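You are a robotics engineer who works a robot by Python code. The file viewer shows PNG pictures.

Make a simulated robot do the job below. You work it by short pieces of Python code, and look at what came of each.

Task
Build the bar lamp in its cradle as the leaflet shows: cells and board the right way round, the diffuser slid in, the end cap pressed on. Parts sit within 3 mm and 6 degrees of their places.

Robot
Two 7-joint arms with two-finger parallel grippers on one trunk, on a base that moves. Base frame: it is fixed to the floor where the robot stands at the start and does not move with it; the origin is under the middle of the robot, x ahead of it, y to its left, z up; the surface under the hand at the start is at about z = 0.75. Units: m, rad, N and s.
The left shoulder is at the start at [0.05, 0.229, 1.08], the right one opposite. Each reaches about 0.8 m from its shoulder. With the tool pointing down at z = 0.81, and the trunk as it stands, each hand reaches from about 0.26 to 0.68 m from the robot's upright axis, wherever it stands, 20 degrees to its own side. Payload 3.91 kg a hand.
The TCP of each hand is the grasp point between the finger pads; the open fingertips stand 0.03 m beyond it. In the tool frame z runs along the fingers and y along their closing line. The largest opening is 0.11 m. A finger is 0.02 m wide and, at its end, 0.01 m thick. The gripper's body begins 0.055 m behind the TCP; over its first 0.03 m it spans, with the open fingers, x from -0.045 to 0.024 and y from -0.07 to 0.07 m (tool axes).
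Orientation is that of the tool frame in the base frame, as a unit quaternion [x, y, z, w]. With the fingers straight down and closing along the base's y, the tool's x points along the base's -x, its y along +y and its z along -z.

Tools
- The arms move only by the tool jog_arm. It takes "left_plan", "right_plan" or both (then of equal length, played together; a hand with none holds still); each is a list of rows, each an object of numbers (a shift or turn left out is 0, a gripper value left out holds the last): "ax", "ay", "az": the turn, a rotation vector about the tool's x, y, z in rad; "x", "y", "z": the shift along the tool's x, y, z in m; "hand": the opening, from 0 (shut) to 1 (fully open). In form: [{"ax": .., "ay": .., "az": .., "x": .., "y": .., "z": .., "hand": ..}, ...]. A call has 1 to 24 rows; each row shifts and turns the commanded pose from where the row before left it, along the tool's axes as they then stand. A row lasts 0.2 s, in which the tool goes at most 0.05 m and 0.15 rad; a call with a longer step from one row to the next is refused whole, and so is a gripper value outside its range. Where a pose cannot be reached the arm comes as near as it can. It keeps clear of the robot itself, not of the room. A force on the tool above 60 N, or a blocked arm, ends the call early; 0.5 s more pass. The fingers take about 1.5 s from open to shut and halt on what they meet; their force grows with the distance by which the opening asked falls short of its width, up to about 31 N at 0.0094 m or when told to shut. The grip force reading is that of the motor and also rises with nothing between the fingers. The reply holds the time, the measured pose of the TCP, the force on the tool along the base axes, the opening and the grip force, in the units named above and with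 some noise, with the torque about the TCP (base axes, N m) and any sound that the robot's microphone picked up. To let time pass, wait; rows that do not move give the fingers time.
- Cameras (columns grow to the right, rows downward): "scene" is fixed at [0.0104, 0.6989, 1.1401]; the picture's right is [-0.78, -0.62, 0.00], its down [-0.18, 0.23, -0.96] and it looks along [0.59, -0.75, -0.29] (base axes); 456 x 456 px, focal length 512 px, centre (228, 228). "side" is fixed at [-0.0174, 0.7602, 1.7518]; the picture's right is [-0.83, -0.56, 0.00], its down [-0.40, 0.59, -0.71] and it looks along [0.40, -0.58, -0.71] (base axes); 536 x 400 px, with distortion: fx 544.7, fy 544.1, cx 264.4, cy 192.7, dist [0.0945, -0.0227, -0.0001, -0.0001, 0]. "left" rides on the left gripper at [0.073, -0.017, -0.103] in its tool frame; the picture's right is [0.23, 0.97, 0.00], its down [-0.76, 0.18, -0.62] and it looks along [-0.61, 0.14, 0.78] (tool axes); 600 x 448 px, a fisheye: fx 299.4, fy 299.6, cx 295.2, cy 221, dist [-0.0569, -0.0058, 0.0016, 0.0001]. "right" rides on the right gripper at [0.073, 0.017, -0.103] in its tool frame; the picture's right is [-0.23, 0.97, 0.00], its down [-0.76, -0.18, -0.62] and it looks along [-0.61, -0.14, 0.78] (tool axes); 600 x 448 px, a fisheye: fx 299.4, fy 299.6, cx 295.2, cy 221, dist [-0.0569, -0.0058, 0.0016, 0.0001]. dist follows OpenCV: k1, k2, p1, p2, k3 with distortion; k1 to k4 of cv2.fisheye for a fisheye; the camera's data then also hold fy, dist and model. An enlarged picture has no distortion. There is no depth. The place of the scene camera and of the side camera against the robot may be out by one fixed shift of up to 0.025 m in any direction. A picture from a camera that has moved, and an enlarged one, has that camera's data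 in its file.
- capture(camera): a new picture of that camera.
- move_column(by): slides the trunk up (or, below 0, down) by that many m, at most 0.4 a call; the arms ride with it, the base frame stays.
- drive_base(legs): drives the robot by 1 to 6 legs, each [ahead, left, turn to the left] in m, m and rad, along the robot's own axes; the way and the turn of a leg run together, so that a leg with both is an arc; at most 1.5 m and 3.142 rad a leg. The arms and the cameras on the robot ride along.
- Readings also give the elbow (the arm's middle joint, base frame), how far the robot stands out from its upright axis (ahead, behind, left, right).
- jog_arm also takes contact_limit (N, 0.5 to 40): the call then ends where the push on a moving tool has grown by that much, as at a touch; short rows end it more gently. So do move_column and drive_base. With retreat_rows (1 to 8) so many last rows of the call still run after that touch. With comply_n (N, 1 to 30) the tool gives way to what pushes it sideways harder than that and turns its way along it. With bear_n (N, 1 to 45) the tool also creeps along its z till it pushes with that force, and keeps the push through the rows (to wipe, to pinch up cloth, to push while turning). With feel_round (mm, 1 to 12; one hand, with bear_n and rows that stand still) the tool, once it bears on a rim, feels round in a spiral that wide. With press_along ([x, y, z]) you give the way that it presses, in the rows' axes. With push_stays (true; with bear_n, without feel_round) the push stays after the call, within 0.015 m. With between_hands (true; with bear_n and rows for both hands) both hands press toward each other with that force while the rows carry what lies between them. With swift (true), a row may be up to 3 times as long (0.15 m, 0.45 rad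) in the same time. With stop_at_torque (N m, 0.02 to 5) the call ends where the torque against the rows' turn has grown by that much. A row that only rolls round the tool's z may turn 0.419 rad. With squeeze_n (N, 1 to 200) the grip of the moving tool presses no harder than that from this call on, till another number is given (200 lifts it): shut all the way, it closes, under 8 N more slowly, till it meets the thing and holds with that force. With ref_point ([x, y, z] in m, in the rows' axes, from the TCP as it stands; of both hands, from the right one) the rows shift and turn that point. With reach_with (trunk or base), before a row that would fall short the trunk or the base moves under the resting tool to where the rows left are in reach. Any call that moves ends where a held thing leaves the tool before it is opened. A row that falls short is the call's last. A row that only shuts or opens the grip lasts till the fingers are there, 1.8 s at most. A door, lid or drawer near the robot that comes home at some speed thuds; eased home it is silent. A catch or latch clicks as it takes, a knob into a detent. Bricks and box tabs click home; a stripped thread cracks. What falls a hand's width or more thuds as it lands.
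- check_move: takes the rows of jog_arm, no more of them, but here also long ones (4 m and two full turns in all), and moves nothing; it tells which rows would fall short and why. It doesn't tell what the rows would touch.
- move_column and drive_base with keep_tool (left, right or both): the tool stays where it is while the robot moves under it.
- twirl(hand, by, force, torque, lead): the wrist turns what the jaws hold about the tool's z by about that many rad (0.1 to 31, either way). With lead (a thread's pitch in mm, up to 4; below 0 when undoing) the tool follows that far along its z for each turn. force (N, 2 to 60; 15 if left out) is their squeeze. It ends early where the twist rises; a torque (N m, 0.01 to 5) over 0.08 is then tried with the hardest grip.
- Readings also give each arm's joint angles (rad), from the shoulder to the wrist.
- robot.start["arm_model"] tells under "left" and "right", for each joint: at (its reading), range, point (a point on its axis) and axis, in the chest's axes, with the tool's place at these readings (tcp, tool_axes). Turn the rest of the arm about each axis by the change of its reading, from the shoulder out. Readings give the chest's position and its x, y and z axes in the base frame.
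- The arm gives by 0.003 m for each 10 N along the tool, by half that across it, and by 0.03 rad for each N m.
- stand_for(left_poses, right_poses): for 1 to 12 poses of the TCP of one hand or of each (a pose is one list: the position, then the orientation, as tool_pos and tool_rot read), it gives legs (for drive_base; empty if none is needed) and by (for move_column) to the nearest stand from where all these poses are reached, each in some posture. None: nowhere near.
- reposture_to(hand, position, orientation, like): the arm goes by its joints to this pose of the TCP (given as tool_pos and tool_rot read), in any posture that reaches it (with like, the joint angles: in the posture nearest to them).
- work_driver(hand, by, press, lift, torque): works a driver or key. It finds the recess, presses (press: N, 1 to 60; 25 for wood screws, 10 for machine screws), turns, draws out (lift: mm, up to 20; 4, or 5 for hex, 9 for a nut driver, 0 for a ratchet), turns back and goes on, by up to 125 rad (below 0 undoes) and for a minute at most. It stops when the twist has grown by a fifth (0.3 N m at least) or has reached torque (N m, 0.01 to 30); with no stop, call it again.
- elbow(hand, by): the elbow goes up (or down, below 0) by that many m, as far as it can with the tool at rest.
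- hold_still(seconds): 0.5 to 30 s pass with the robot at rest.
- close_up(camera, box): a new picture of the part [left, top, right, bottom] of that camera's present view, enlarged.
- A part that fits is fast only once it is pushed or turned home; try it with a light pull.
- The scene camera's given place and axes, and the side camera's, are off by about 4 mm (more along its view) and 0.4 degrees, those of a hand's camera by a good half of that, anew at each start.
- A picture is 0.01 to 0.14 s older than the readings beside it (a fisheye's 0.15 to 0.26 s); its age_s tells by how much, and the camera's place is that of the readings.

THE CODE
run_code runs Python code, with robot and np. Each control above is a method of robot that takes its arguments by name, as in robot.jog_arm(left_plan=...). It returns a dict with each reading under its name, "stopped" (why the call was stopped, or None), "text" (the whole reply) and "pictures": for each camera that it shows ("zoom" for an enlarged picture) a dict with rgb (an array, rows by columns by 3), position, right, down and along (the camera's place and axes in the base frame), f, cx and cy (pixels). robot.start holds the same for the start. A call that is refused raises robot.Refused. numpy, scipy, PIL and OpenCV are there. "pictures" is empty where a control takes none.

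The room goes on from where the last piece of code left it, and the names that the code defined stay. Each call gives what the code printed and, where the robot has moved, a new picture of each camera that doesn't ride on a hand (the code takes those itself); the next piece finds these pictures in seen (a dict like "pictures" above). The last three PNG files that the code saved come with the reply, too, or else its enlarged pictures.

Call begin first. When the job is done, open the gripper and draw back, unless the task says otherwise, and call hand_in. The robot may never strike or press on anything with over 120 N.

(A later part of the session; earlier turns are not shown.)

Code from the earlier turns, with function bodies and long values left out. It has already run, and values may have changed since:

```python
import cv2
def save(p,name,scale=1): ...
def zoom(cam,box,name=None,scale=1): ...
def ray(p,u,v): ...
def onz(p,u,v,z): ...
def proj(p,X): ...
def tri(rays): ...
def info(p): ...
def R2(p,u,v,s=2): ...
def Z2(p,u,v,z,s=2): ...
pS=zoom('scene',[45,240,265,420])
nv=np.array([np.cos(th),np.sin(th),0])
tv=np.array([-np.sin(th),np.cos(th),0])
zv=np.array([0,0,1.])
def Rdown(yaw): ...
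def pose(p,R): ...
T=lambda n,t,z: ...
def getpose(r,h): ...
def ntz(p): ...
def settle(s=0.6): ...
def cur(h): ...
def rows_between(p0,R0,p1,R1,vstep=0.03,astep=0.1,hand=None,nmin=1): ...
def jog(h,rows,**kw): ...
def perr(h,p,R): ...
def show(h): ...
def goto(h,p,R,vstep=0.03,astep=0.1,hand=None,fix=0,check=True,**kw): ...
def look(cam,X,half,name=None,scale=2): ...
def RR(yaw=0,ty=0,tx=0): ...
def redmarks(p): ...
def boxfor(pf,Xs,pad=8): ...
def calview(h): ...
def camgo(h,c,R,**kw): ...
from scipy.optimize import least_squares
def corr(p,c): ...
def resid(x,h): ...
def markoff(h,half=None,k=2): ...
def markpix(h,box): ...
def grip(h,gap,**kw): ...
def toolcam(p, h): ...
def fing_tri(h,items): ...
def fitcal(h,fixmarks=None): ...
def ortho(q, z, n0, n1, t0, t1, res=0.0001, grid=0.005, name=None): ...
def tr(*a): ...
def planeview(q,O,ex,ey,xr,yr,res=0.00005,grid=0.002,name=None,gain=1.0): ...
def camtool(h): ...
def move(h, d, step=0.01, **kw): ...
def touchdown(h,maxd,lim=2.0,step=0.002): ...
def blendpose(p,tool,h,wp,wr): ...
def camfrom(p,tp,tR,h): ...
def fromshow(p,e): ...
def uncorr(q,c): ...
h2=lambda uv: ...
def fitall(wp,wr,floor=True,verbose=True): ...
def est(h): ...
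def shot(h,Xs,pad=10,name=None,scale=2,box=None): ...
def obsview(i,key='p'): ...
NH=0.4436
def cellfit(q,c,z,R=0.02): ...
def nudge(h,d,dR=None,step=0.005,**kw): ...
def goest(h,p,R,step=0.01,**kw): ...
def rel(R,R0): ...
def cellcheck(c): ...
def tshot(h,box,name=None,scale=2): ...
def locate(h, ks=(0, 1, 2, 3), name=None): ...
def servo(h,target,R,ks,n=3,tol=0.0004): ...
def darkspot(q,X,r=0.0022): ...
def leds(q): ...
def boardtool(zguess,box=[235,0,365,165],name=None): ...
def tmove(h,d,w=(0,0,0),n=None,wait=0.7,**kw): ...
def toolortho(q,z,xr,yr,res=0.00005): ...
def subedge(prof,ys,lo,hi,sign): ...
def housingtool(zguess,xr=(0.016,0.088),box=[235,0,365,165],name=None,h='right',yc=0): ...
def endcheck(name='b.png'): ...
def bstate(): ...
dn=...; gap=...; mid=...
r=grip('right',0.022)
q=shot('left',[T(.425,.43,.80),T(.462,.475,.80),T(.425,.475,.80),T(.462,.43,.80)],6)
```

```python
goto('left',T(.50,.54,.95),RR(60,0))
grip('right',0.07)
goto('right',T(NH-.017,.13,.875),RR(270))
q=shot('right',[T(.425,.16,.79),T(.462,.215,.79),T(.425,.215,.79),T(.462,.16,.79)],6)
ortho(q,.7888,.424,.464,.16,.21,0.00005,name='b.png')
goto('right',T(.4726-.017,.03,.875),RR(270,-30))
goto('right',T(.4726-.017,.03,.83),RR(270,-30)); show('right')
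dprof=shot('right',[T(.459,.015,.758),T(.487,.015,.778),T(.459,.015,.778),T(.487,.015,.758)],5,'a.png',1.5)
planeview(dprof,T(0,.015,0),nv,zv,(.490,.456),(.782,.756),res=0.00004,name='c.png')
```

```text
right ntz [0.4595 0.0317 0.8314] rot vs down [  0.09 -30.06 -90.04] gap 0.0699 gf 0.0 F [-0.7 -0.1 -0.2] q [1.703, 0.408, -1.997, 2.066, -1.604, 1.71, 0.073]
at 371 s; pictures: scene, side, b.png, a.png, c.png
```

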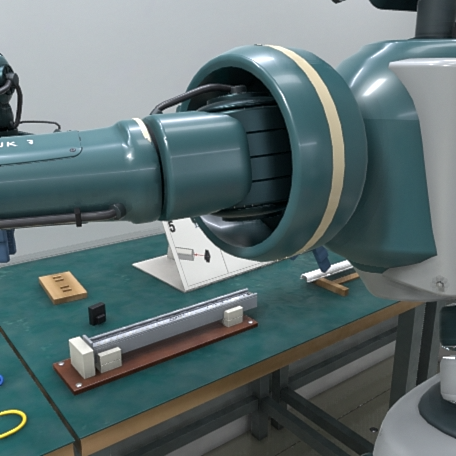

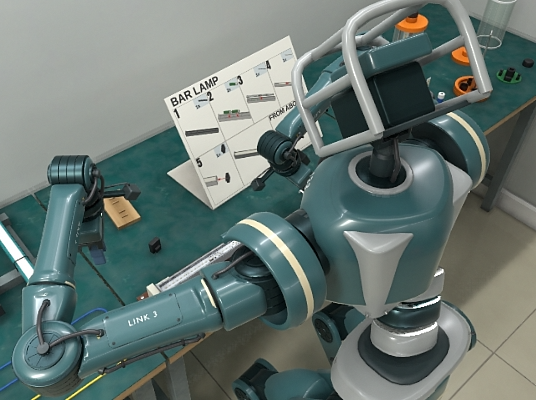

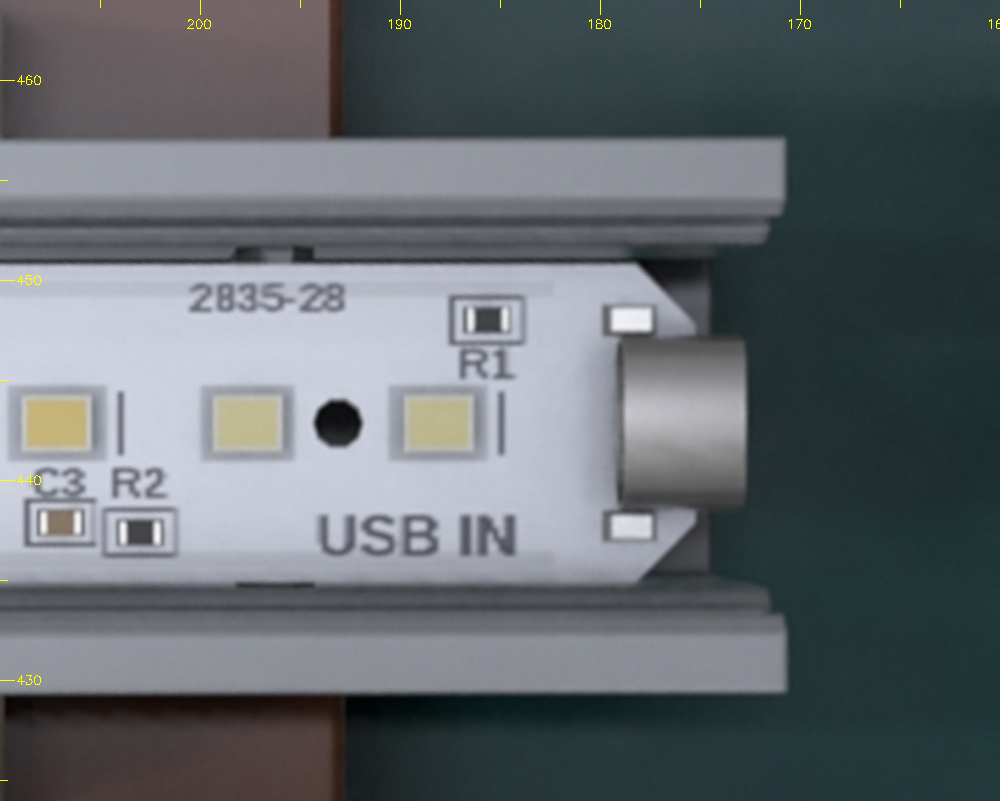

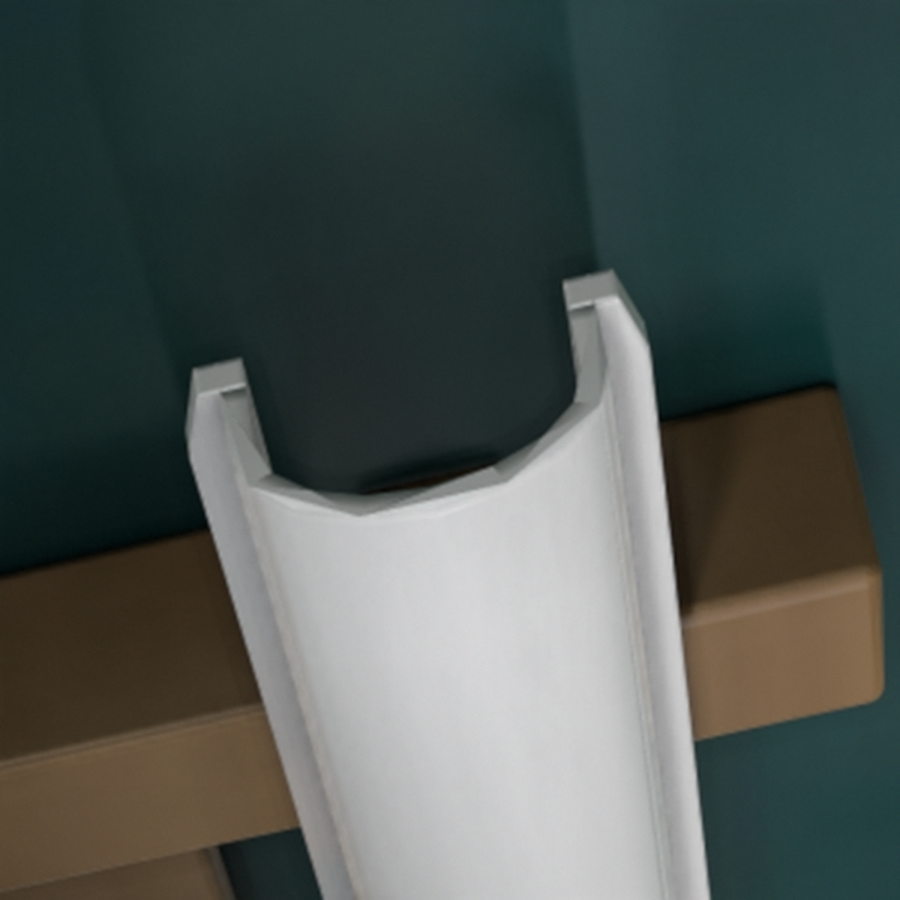

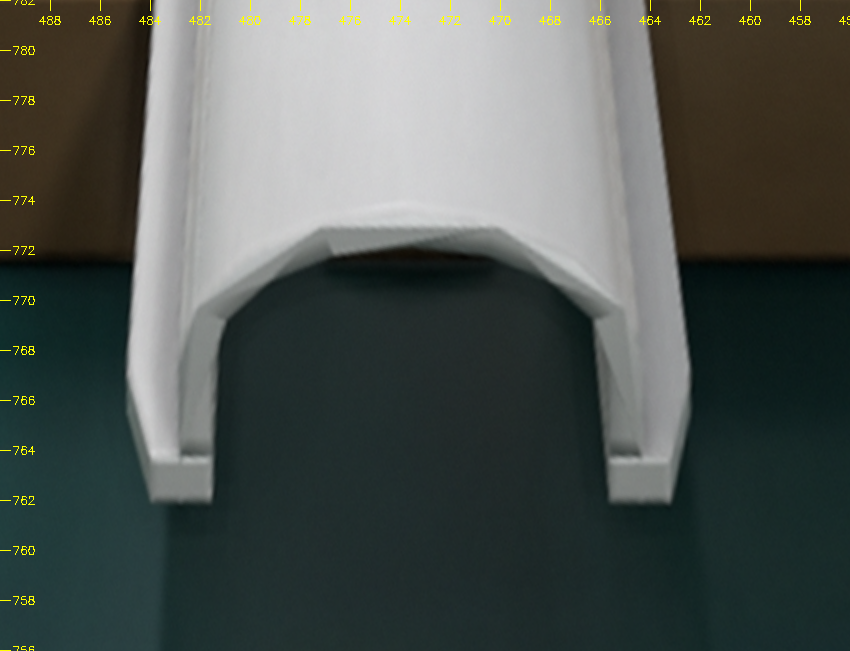

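```python
goto('right',T(.46,.0,.87),RR(270,-15))
grip('right',0.034)
goto('right',T(.473,-.068,.85),RR(270))
goest('right',T(.473,-.068,.815),RR(270)); show('right')
from scipy.stats import theilslopes
def difftool(zguess,xr=(0.016,0.075),box=[235,0,365,165],name=None):
    p=zoom('right',box,name,1.5); q=toolcam(p,'right')
    im,xs,ys=toolortho(q,zguess,xr,(-0.02,0.02)); f=im.astype(float)[...,2]
    E=[]
    for i in range(0,len(xs)-9,10):
        pr=f[i:i+10].mean(0); E.append((xs[i:i+10].mean(),subedge(pr,ys,-.016,-.008,1),subedge(pr,ys,.008,.016,-1)))
    E=np.array(E); l1=theilslopes(E[:,1],E[:,0])[:2]; l2=theilslopes(E[:,2],E[:,0])[:2]
    xm=E[:,0].mean(); w=np.polyval(l2,xm)-np.polyval(l1,xm)
    y0=(l1[1]+l2[1])/2; yaw=np.degrees((l1[0]+l2[0])/2)
    print('diff y0',round(y0*1e3,2),'yaw',round(yaw,2),np.degrees([l1[0],l2[0]]).round(2),'w',round(w*1e3,2))
    return y0,yaw,w,q
zt=est('right')[0][2]; print(zt)
y0,yaw,w,q=difftool(zt-0.7638,name='a.png')
```

```text
right ntz [ 0.4723 -0.0676  0.8135] rot vs down [ -0.14  -0.18 -89.93] gap 0.0337 gf 0.1 F [ 0.1  0.  -0.1] q [1.663, 1.108, -1.957, 2.197, -1.717, 1.306, -0.469]
0.8135033855599083
diff y0 1.04 yaw 0.31 [0.32 0.3 ] w 23.16
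at 379 s; pictures: scene, side, a.png
```

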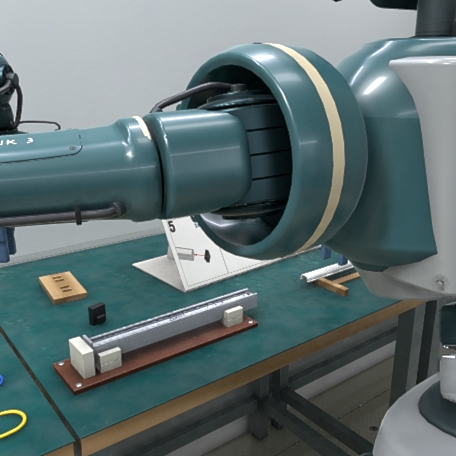

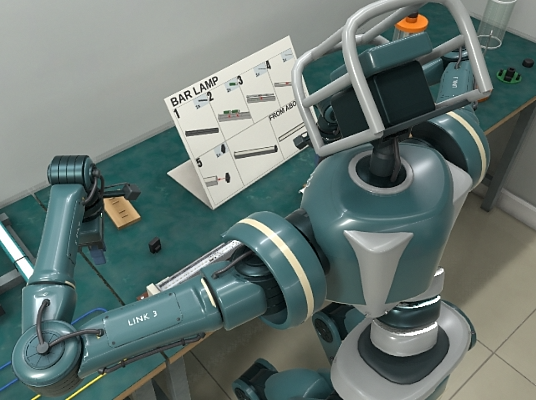

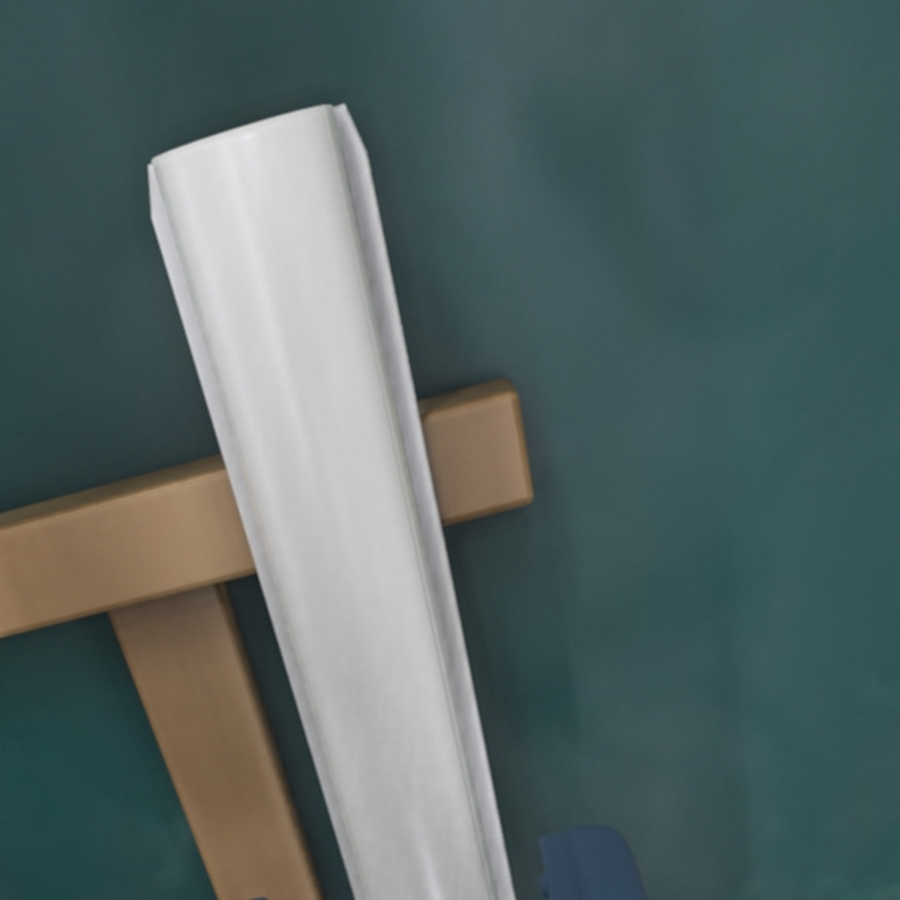

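```python
tmove('right',(0,1.0,25),(0,0,0.25),n=10,contact_limit=2.5); show('right')
zt=est('right')[0][2]; print(zt)
y0,yaw,w,q=difftool(zt-0.7638)
assert abs(y0)<0.0015
grip('right',0,squeeze_n=16); settle(); settle(); show('right')
ZD=zt-0.7638
y0,yaw,w,dq0=difftool(ZD,name='a.png')
tmove('right',(0,0,-10),n=5); settle(1.0); show('right')
y0,yaw,w,dq1=difftool(ZD,name='b.png')
def shiftpx(qa,qb,X,r=40):
    u,v=proj(qa,X)[0].astype(int); sl=np.s_[max(0,v-r):v+r,max(0,u-r):u+r]
    f=lambda q:np.clip(q['rgb'][sl].astype(np.float32).mean(2)/q['rgb'][sl].mean(2).max(),0.5,1)
    return cv2.phaseCorrelate(f(qa),f(qb))[0]
```

```text
right ntz [ 0.4749 -0.0661  0.7884] rot vs down [  0.14   0.18 -90.41] gap 0.0337 gf 0.1 F [ 0.6 -0.4 -1. ] q [1.599, 1.091, -1.977, 2.164, -1.782, 1.244, -0.457]
0.7874882287643568
diff y0 -1.41 yaw -0.13 [-0.07 -0.18] w 23.33
right ntz [ 0.4749 -0.0661  0.7885] rot vs down [  0.14   0.18 -90.41] gap 0.0221 gf 14.8 F [-0.   0.9 -0.3] q [1.599, 1.091, -1.977, 2.164, -1.782, 1.244, -0.457]
diff y0 -0.16 yaw 0.27 [0.34 0.21] w 23.28
right ntz [ 0.4737 -0.0679  0.7977] rot vs down [  0.14   0.18 -90.41] gap 0.0221 gf 14.1 F [-0.1 -0.2 -0.1] q [1.618, 1.103, -1.965, 2.18, -1.761, 1.267, -0.463]
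diff y0 -0.17 yaw 0.26 [0.34 0.19] w 23.35
at 387 s; pictures: scene, side, a.png, b.png
```

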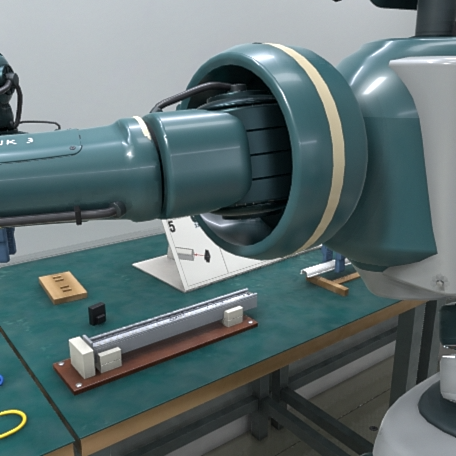

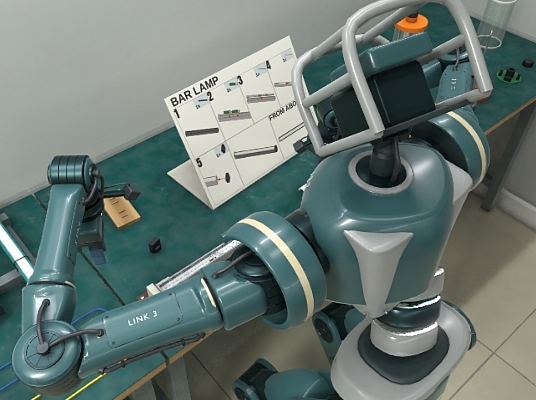

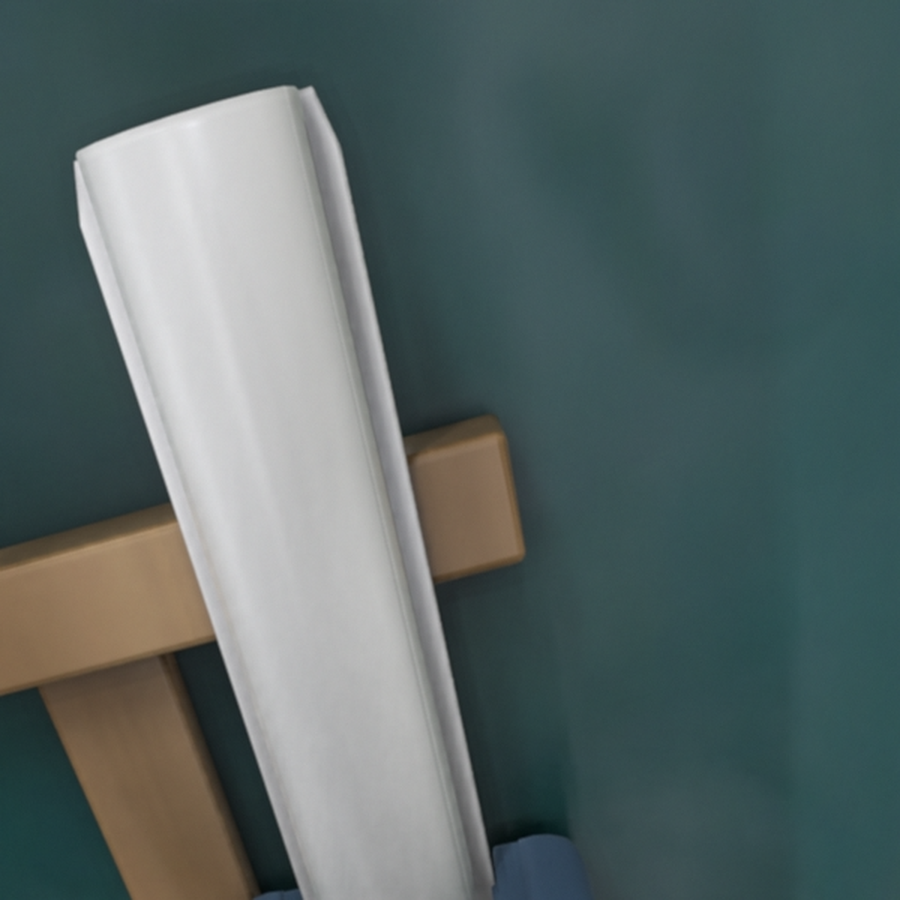

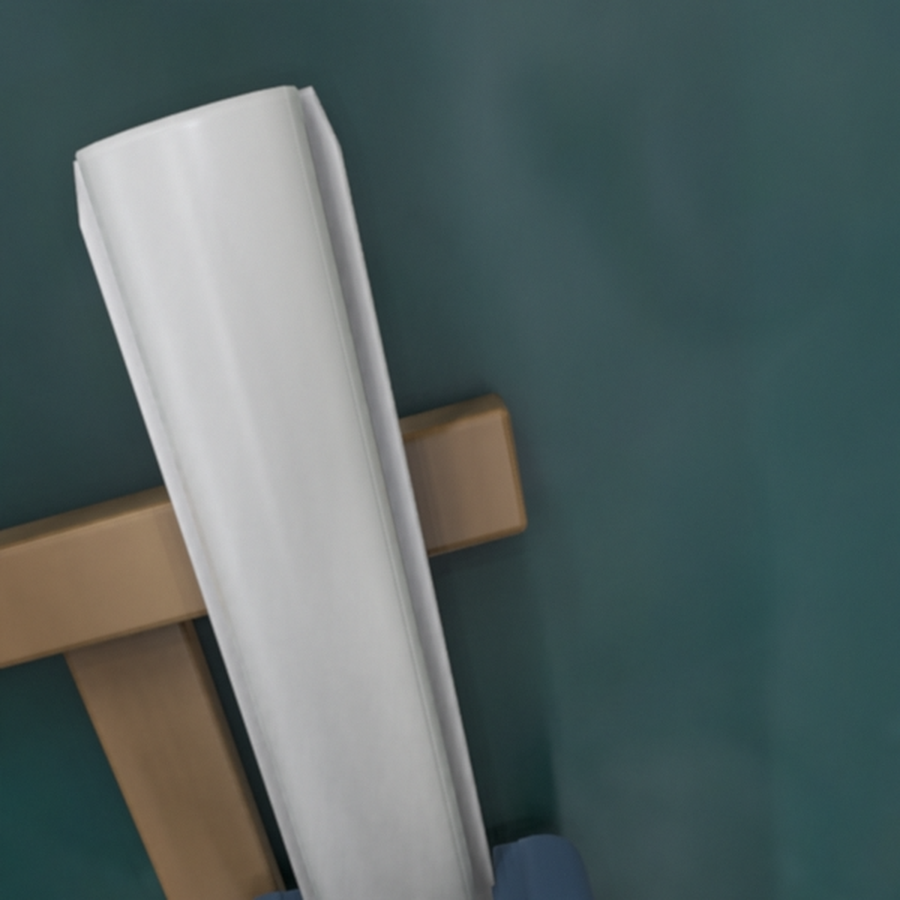

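```python
print(Z2(dq1,313,88,0.0238,1.5)*1e3,Z2(dq1,74,161,0.0238,1.5)*1e3)
XL=(Z2(dq1,313,88,0.0238,1.5)[0]+Z2(dq1,74,161,0.0238,1.5)[0])/2
goest('right',T(.473,-.067,.82),RR(270),step=0.008)
goest('right',T(NH,.15-XL,.817),RR(270.2),step=0.012)
goest('right',T(NH,.165-XL,.8158),RR(270.2),step=0.005); show('right'); print(ntz(est('right')[0]))
MB=[215,0,315,40]
mq=tshot('right',MB,'a.png',1.5)
sz=zoom('scene',[225,275,285,335],'b.png',2)
```

```text
[81.5994 10.7107 23.8   ] [ 81.8412 -10.1565  23.8   ]
right ntz [0.4436 0.0827 0.8163] rot vs down [ -0.3   -0.2  -89.84] gap 0.0221 gf 14.6 F [ 0.2 -0.  -0.1] q [1.593, 0.611, -1.878, 2.199, -1.728, 1.325, 0.033]
[0.4429 0.0825 0.8151]
at 394 s; pictures: scene, side, a.png, b.png
```

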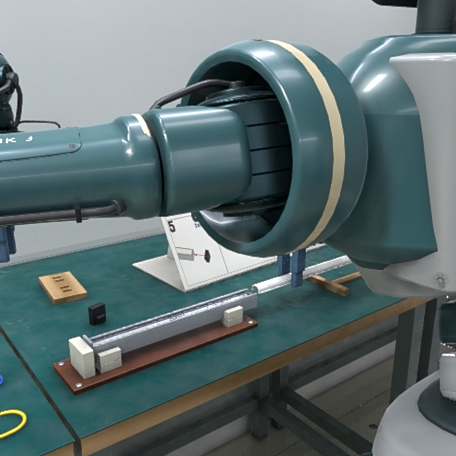

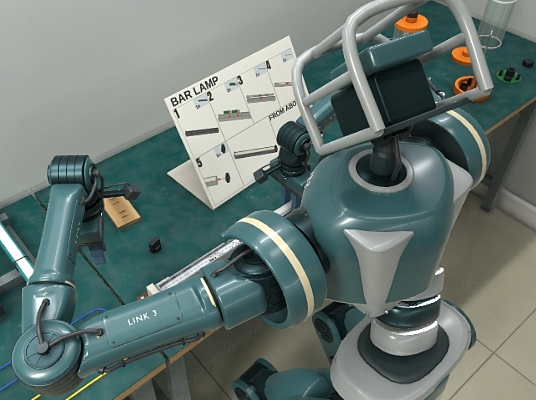

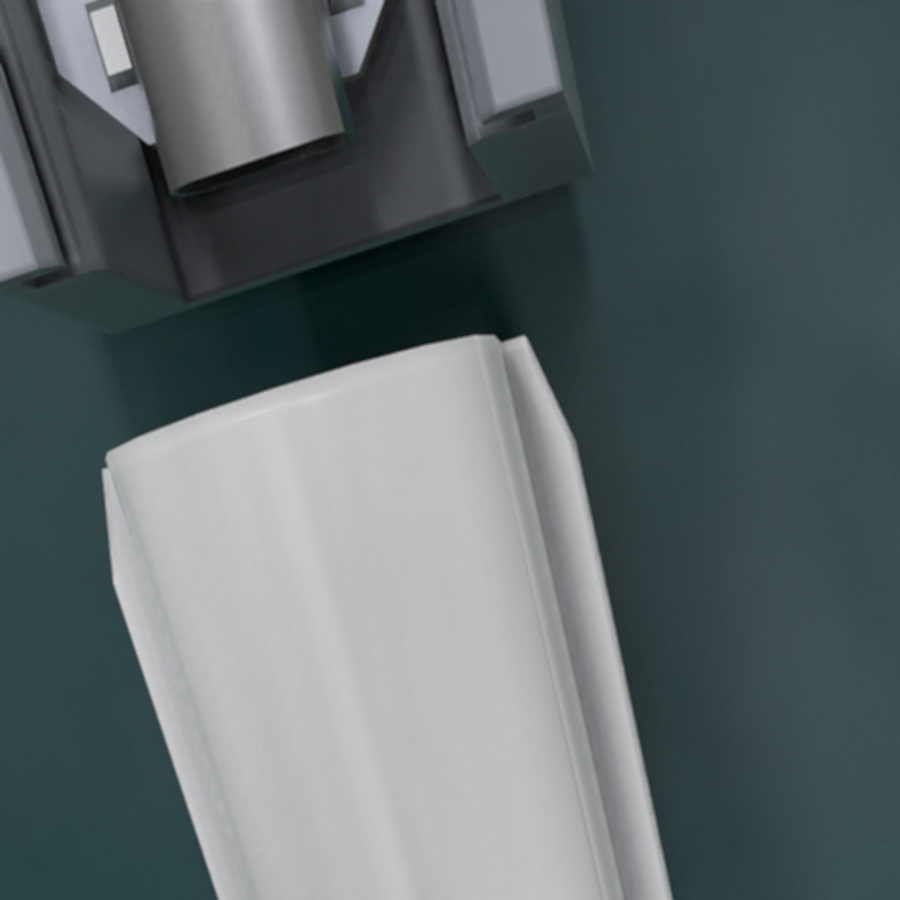

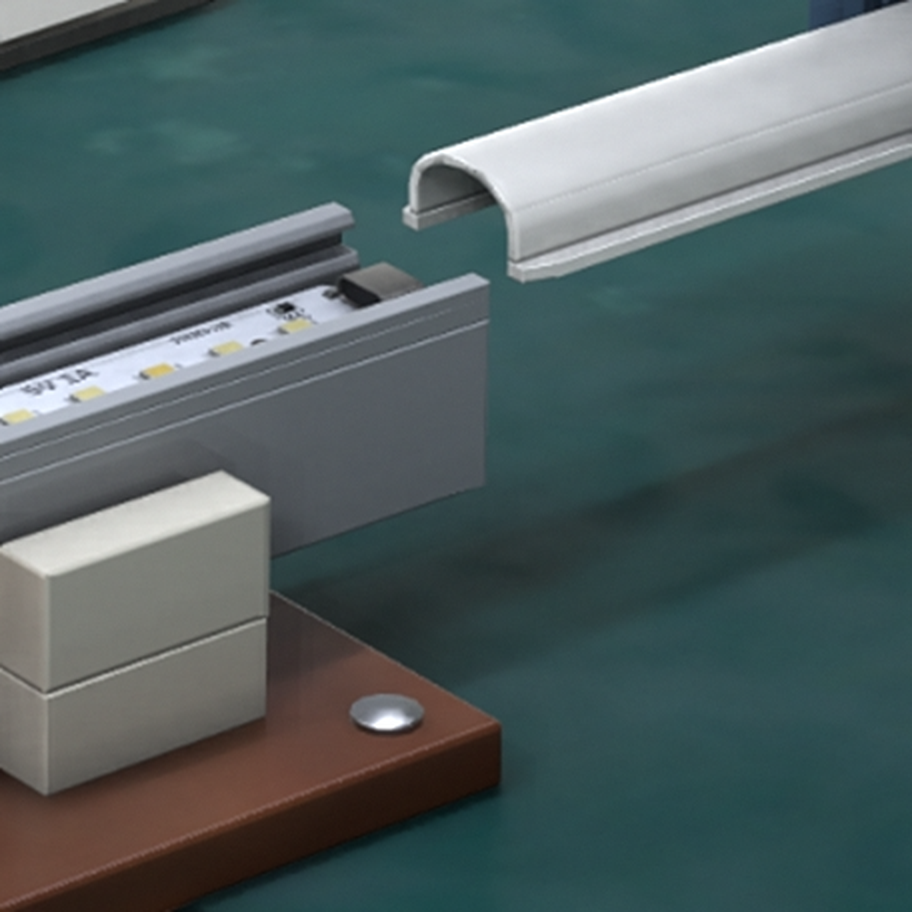

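```python
tmove('right',(5.5,0,0),n=3,contact_limit=2)
MB=[200,0,310,30]
def toolview(q,z,xr,yr,res=0.00004,name=None):
    return planeview(q,np.array([0,0,z]),np.array([0,1.,0]),np.array([1.,0,0]),yr,xr,res=res,name=name)
mq=tshot('right',MB)
toolview(mq,0.0215,(0.098,0.07),(-0.018,0.018),name='a.png')
SB=[243,281,273,311]
sz=zoom('scene',SB,'b.png',2); print(info(sz))
```

```text
{'position': array([0.0104, 0.6989, 1.1401]), 'right': array([-0.7831, -0.6218,  0.    ]), 'down': array([-0.1814,  0.2284, -0.9565]), 'along': array([ 0.5948, -0.7491, -0.2917]), 'f': 7786.7, 'cx': -228.0, 'cy': -805.6, 'age_s': 0.071}
at 396 s; pictures: scene, side, a.png, b.png
```

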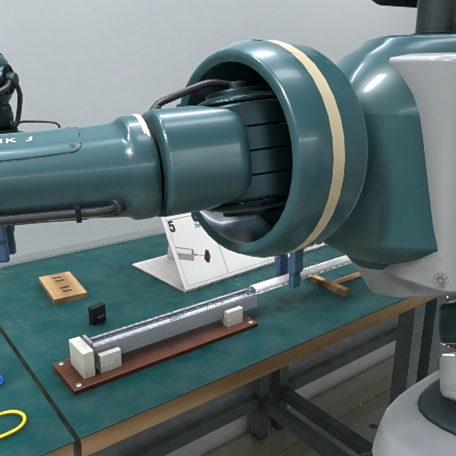

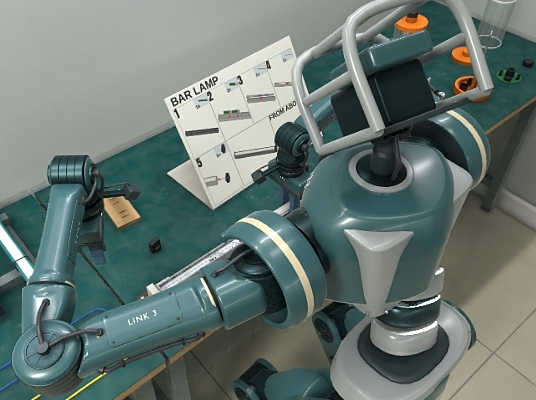

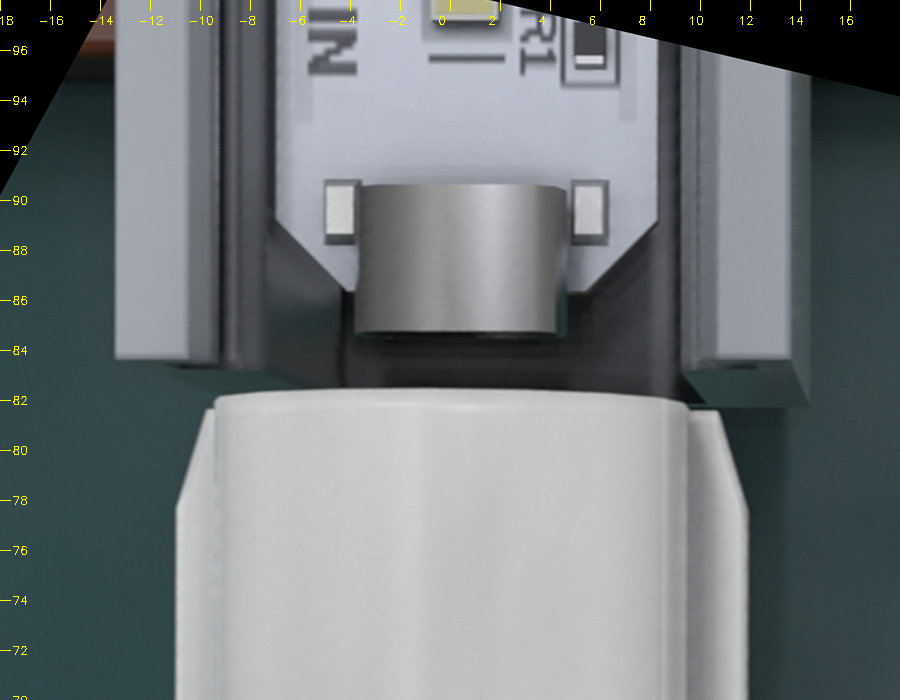

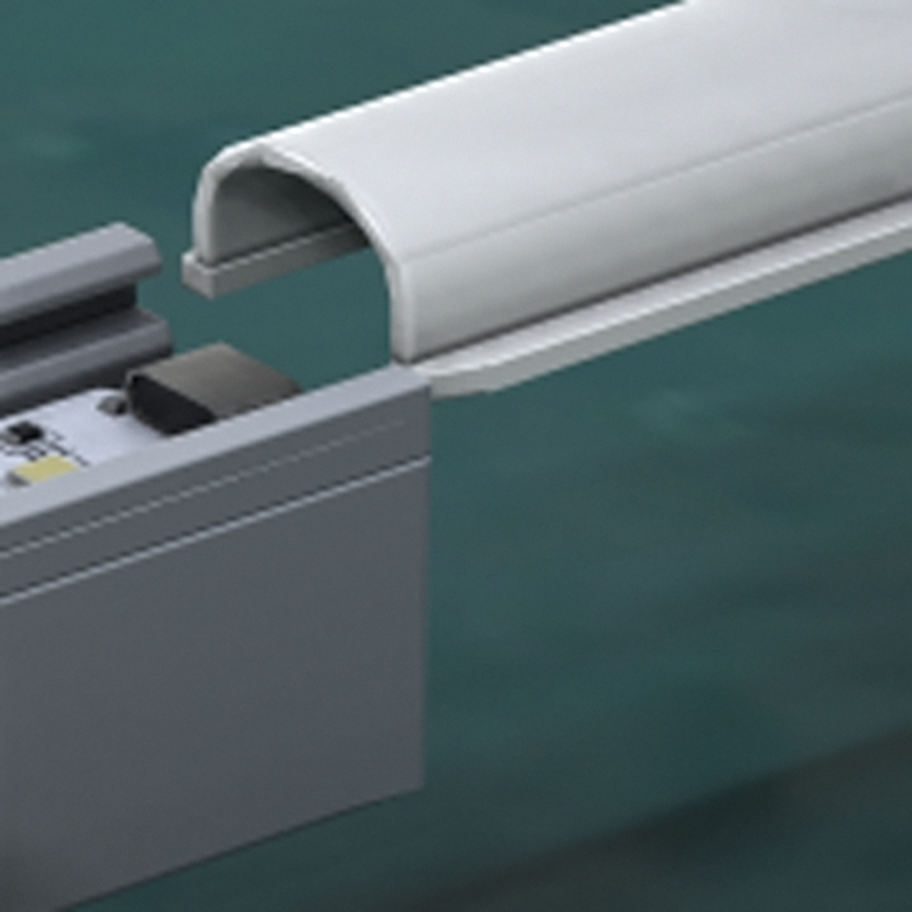

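```python
TM=0.1713; ZT=0.7943
def scenecal(p):
    q=dict(p); q['position']=np.array(p['position'])+SOFF; return q
# shift of the scene camera from the housing's corners (mouth and closed end)
pS_=pS
obsS=[(sz,(430,384),T(NH-.01355,TM,ZT)),(sz,(120,224),T(NH+.01355,TM,ZT)),(sz,(421,787),T(NH-.01355,TM,ZT-.0247)),(sz,(430,460),T(NH-.01355,TM,ZT-.00455))]
def rs(x):
    out=[]
    for p,uv,X in obsS:
        q=dict(p); q['position']=p['position']+x*1e-3; out+=list((proj(q,X)[0]-h2(uv))*2)
    return np.r_[out,x/15]
s=least_squares(rs,np.zeros(3)); SOFF=s.x*1e-3; print(s.x,s.fun.round(1))
def onn(q,uv,n,sc=2):
    o,d=R2(q,*uv,sc); return (ntz(o+d*(n-o@nv)/(d@nv))*1e3).round(2)
q=scenecal(sz)
print('far inner bottom',onn(q,(212,298),NH+.008),'top',onn(q,(212,270),NH+.008))
print('far outer bottom',onn(q,(183,284),NH+.0104),'top',onn(q,(183,256),NH+.0104))
print('near full-width bottom',onn(q,(495,391),NH-.0115),onn(q,(911,251),NH-.0115))
print('groove: ledge',onn(q,(430,460),NH-.01355),'lip',onn(q,(405,423),NH-.01355))
```

```text
[-5.7828  9.3147 11.5524] [-0.8 -1.1  2.1  0.6  0.9  2.2 -2.1 -1.7 -0.4  0.6  0.8]
far inner bottom [451.6  169.19 791.18] top [451.6  169.22 792.9 ]
far outer bottom [454.   169.36 791.23] top [454.   169.39 792.96]
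near full-width bottom [432.1  164.74 791.28] [432.1  133.79 791.58]
groove: ledge [430.05 171.14 789.59] lip [430.05 173.01 792.33]
at 396 s; pictures: none, as the robot has not moved
```

```python
def flangez(t0,t1,dn=0.0,box=[250,270,292,305],name=None):
    p=zoom('scene',box); q=scenecal(p)
    ts=np.arange(t0,t1,0.0002); zs=np.arange(.785,.797,0.00004)
    ZZ,TT=np.meshgrid(zs,ts); X=(NH-.0115+dn)*nv+TT[...,None]*tv+ZZ[...,None]*zv
    uv=proj(q,X.reshape(-1,3)).reshape(len(ts),len(zs),2).astype(np.float32)
    f=cv2.remap(q['rgb'],uv[...,0],uv[...,1],cv2.INTER_LINEAR).astype(float)[...,0]
    E=np.array([(ts[i:i+10].mean(),subedge(f[i:i+10].mean(0),zs,.787,.7925,1)) for i in range(0,len(ts)-9,10)])
    l=theilslopes(E[:,1],E[:,0])[:2]
    print('flange bottom at mouth',round(np.polyval(l,TM)*1e3,2),'(want 790.15) slope deg',round(np.degrees(l[0]),2),'res',np.std(E[:,1]-np.polyval(l,E[:,0])).round(5))
    if name: save(p,name,2)
    return np.polyval(l,TM),np.degrees(l[0])
def mouthtool(name=None):
    q=tshot('right',MB)
    im,xs,ys=toolortho(q,0.0215,(0.0855,0.0925),(-0.02,0.02)); pr=im.astype(float).mean(0).mean(1)
    h0=subedge(pr,ys,-.016,-.0115,1); h1=subedge(pr,ys,.012,.0155,-1)
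    im,xs,ys=toolortho(q,0.0238,(0.070,0.077),(-0.02,0.02)); pr=im.astype(float).mean(0).mean(1)
    d0=subedge(pr,ys,-.0125,-.010,1); d1=subedge(pr,ys,.0105,.0128,-1)
    e=((d0+d1)/2-0.00004-(h0+h1)/2)
    print('diffuser - housing y',round(e*1e3,2),'w',round((h1-h0)*1e3,2),round((d1-d0)*1e3,2))
    if name: toolview(q,0.0215,(0.098,0.07),(-0.018,0.018),name=name)
    return e
e=mouthtool(); flangez(.105,.162,e)
tmove('right',(-0.5,0,1.6),(0,0.4,0))
e=mouthtool('a.png'); flangez(.105,.162,e); show('right')
sz=zoom('scene',SB,'b.png',2)
```

```text
diffuser - housing y -0.01 w 26.96 23.28
flange bottom at mouth 791.33 (want 790.15) slope deg -0.69 res 1e-05
diffuser - housing y 0.15 w 27.2 23.28
flange bottom at mouth 790.16 (want 790.15) slope deg -0.68 res 1e-05
right ntz [0.4423 0.0877 0.8145] rot vs down [ -0.3   -0.2  -89.84] gap 0.0221 gf 14.5 F [ 0.5 -1.5 -0.5] q [1.588, 0.593, -1.876, 2.189, -1.728, 1.325, 0.042]
at 397 s; pictures: scene, side, a.png, b.png
```

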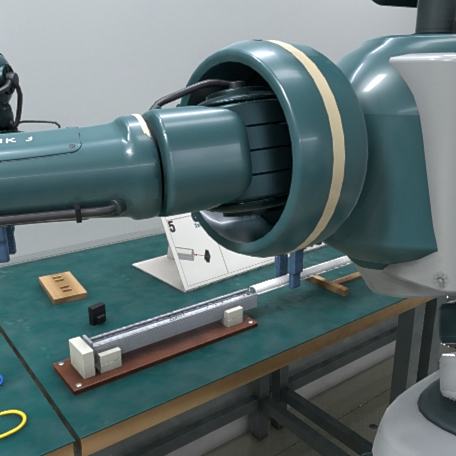

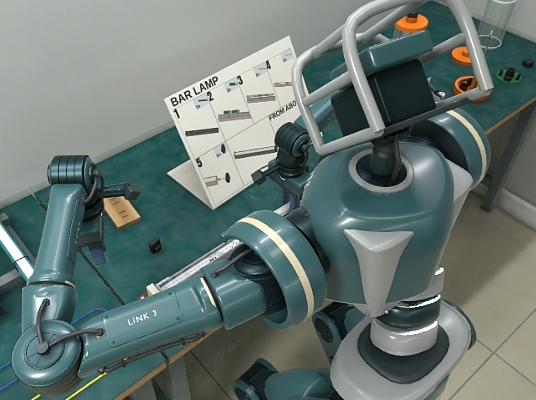

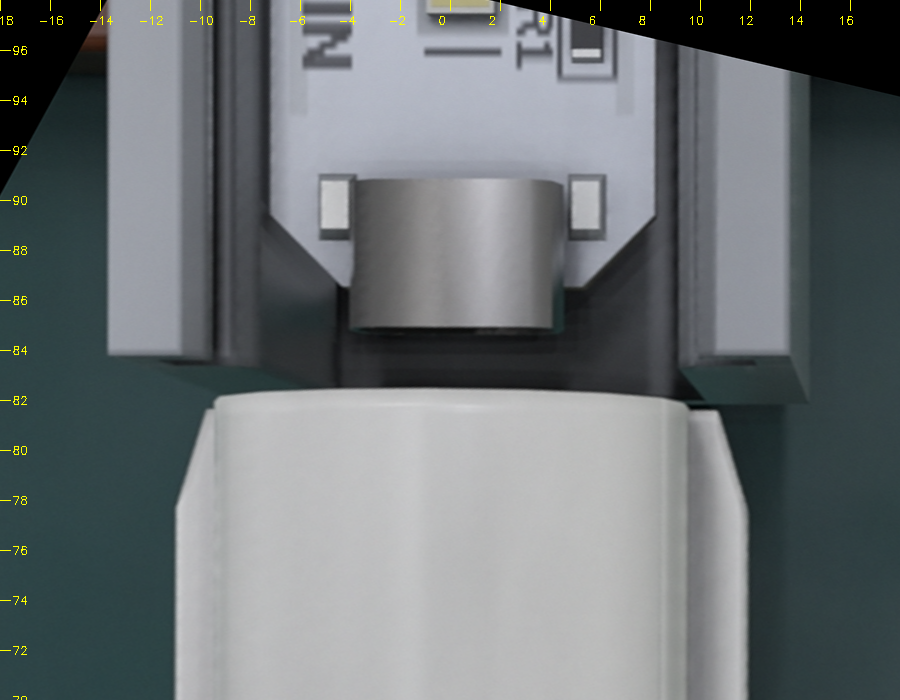

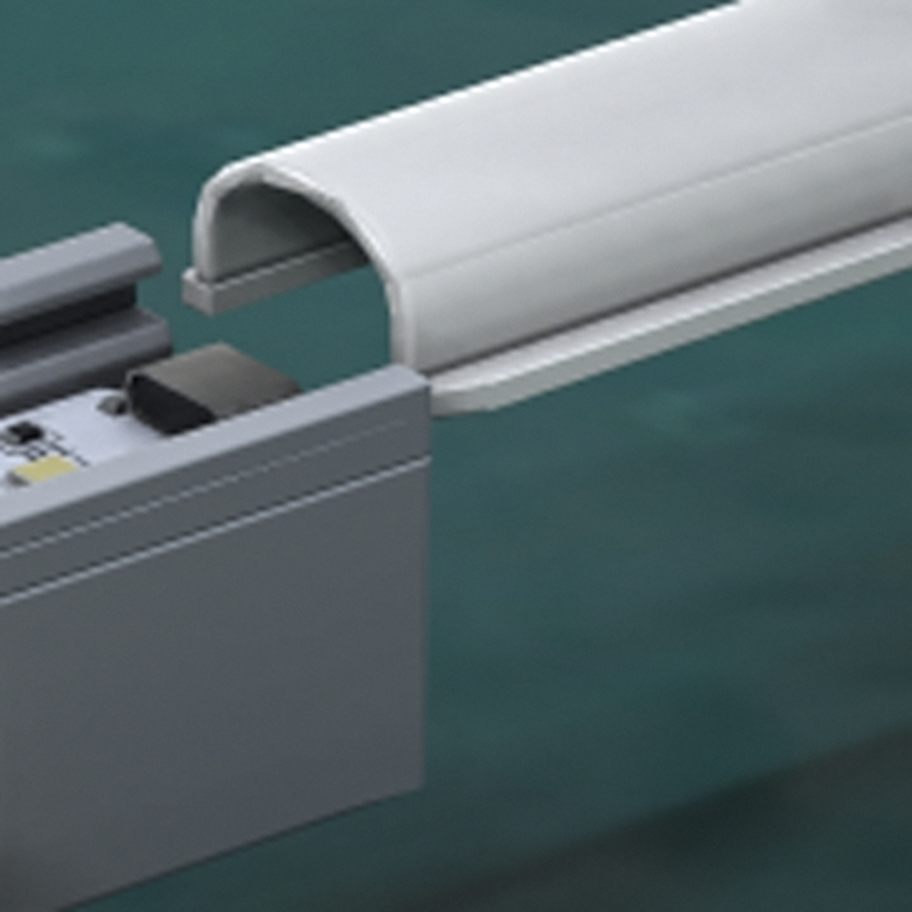

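```python
def housingslope():
    p=zoom('scene',[222,285,262,325]); q=scenecal(p)
    ts=np.arange(.173,.215,0.0002); zs=np.arange(.785,.797,0.00004)
    ZZ,TT=np.meshgrid(zs,ts); X=(NH-.01355)*nv+TT[...,None]*tv+ZZ[...,None]*zv
    uv=proj(q,X.reshape(-1,3)).reshape(len(ts),len(zs),2).astype(np.float32)
    f=cv2.remap(q['rgb'],uv[...,0],uv[...,1],cv2.INTER_LINEAR).astype(float)[...,0]
    E=np.array([(ts[i:i+10].mean(),subedge(f[i:i+10].mean(0),zs,.793,.7955,1)) for i in range(0,len(ts)-9,10)])
    l=theilslopes(E[:,1],E[:,0])[:2]; print('housing top at mouth',round(np.polyval(l,TM)*1e3,2),'slope',round(np.degrees(l[0]),2))
housingslope()
r=tmove('right',(5,0,0),n=5,contact_limit=2); show('right')
mq=tshot('right',MB); toolview(mq,0.0215,(0.098,0.07),(-0.018,0.018),name='a.png')
flangez(.11,.162)
sz=zoom('scene',SB,'b.png',2)
```

```text
housing top at mouth 794.27 slope -0.24
right ntz [0.4433 0.0902 0.8148] rot vs down [ -0.3   -0.2  -89.84] gap 0.0221 gf 14.8 F [ 0.5 -0.3  0.6] q [1.587, 0.579, -1.873, 2.182, -1.728, 1.326, 0.049]
flange bottom at mouth 790.01 (want 790.15) slope deg -0.68 res 1e-05
at 399 s; pictures: scene, side, a.png, b.png
```

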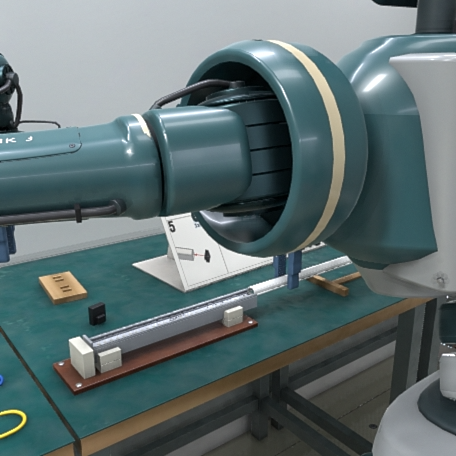

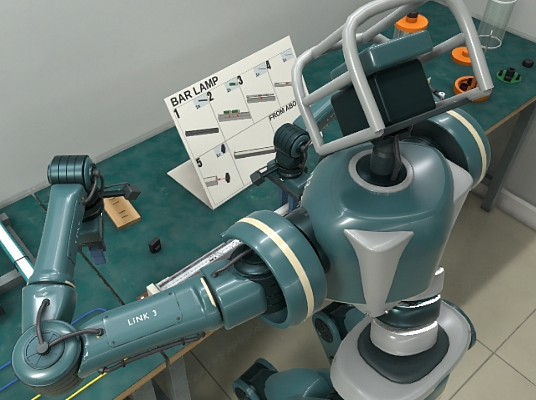

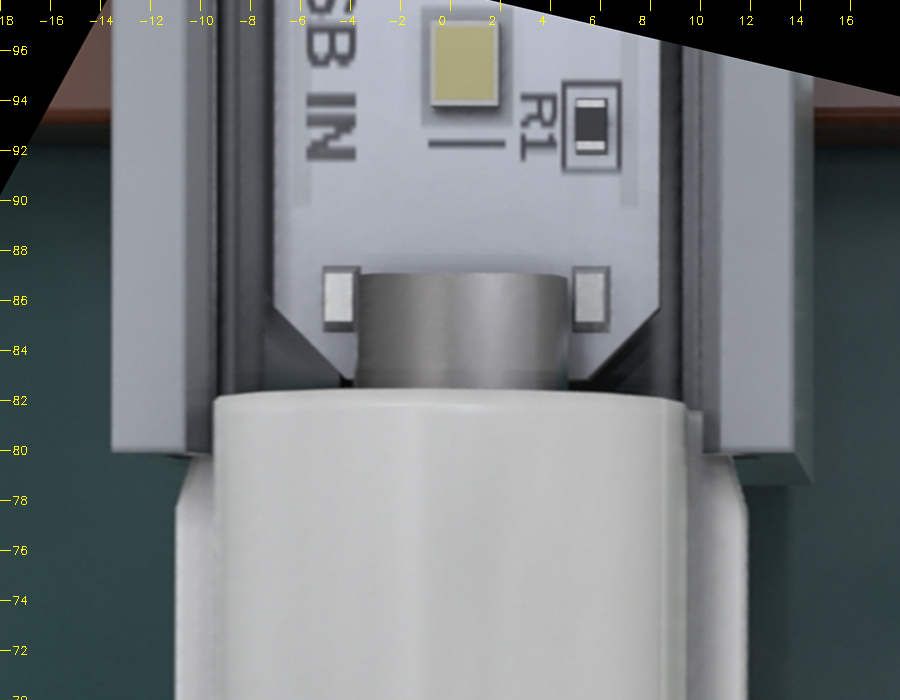

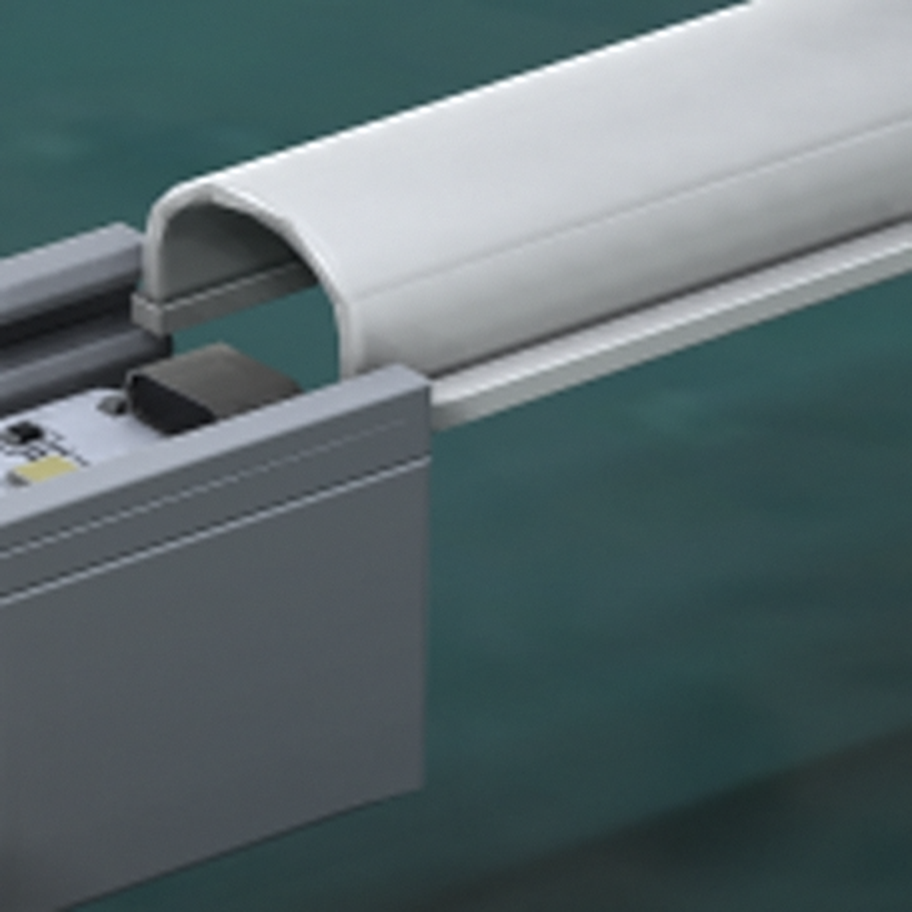

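```python
def slidecheck(xm):
    q=tshot('right',[215,0,365,165])
    im,xs,ys=toolortho(q,0.0207,(xm+0.003,min(0.09,xm+0.02)),(-0.02,0.02)); pr=im.astype(float).mean(0).mean(1)
    h0=subedge(pr,ys,-.016,-.0118,1)
    im,xs,ys=toolortho(q,0.0238,(xm-0.010,xm-0.004),(-0.02,0.02)); pr=im.astype(float).mean(0).mean(1)
    d0=subedge(pr,ys,-.0128,-.010,1)
    print('diffuser - housing y at mouth',round(((d0+.0116)-(h0+.01355))*1e3,2))
xm=0.080
for d in (10,15,15):
    r=tmove('right',(d,0,0),n=int(d/2.5),contact_limit=3); xm-=d*1e-3; settle(1); show('right')
    slidecheck(xm); flangez(TM-xm+.018,.166)
    if r['stopped']: break
tshot('right',[215,0,365,165],'a.png',1.5)
sz=zoom('scene',[225,275,285,335],'b.png',2)
```

```text
right ntz [0.4446 0.1012 0.8158] rot vs down [ -0.29   0.37 -89.93] gap 0.0221 gf 14.3 F [-0.   0.1 -1. ] q [1.58, 0.55, -1.862, 2.166, -1.724, 1.323, 0.063]
diffuser - housing y at mouth -0.36
flange bottom at mouth 791.29 (want 790.15) slope deg -0.05 res 1e-05
right ntz [0.4425 0.1158 0.8155] rot vs down [ -0.29   0.37 -89.84] gap 0.0221 gf 14.0 F [ 0.5  0.3 -0.3] q [1.573, 0.499, -1.85, 2.143, -1.719, 1.33, 0.089]
diffuser - housing y at mouth -0.8
flange bottom at mouth 790.78 (want 790.15) slope deg -0.07 res 1e-05
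right ntz [0.4443 0.1309 0.8162] rot vs down [ -0.29   0.37 -89.84] gap 0.0221 gf 14.4 F [-0.   0.1 -0.8] q [1.566, 0.447, -1.838, 2.11, -1.712, 1.335, 0.11]
diffuser - housing y at mouth -0.44
flange bottom at mouth 791.29 (want 790.15) slope deg -0.13 res 1e-05
at 408 s; pictures: scene, side, a.png, b.png
```

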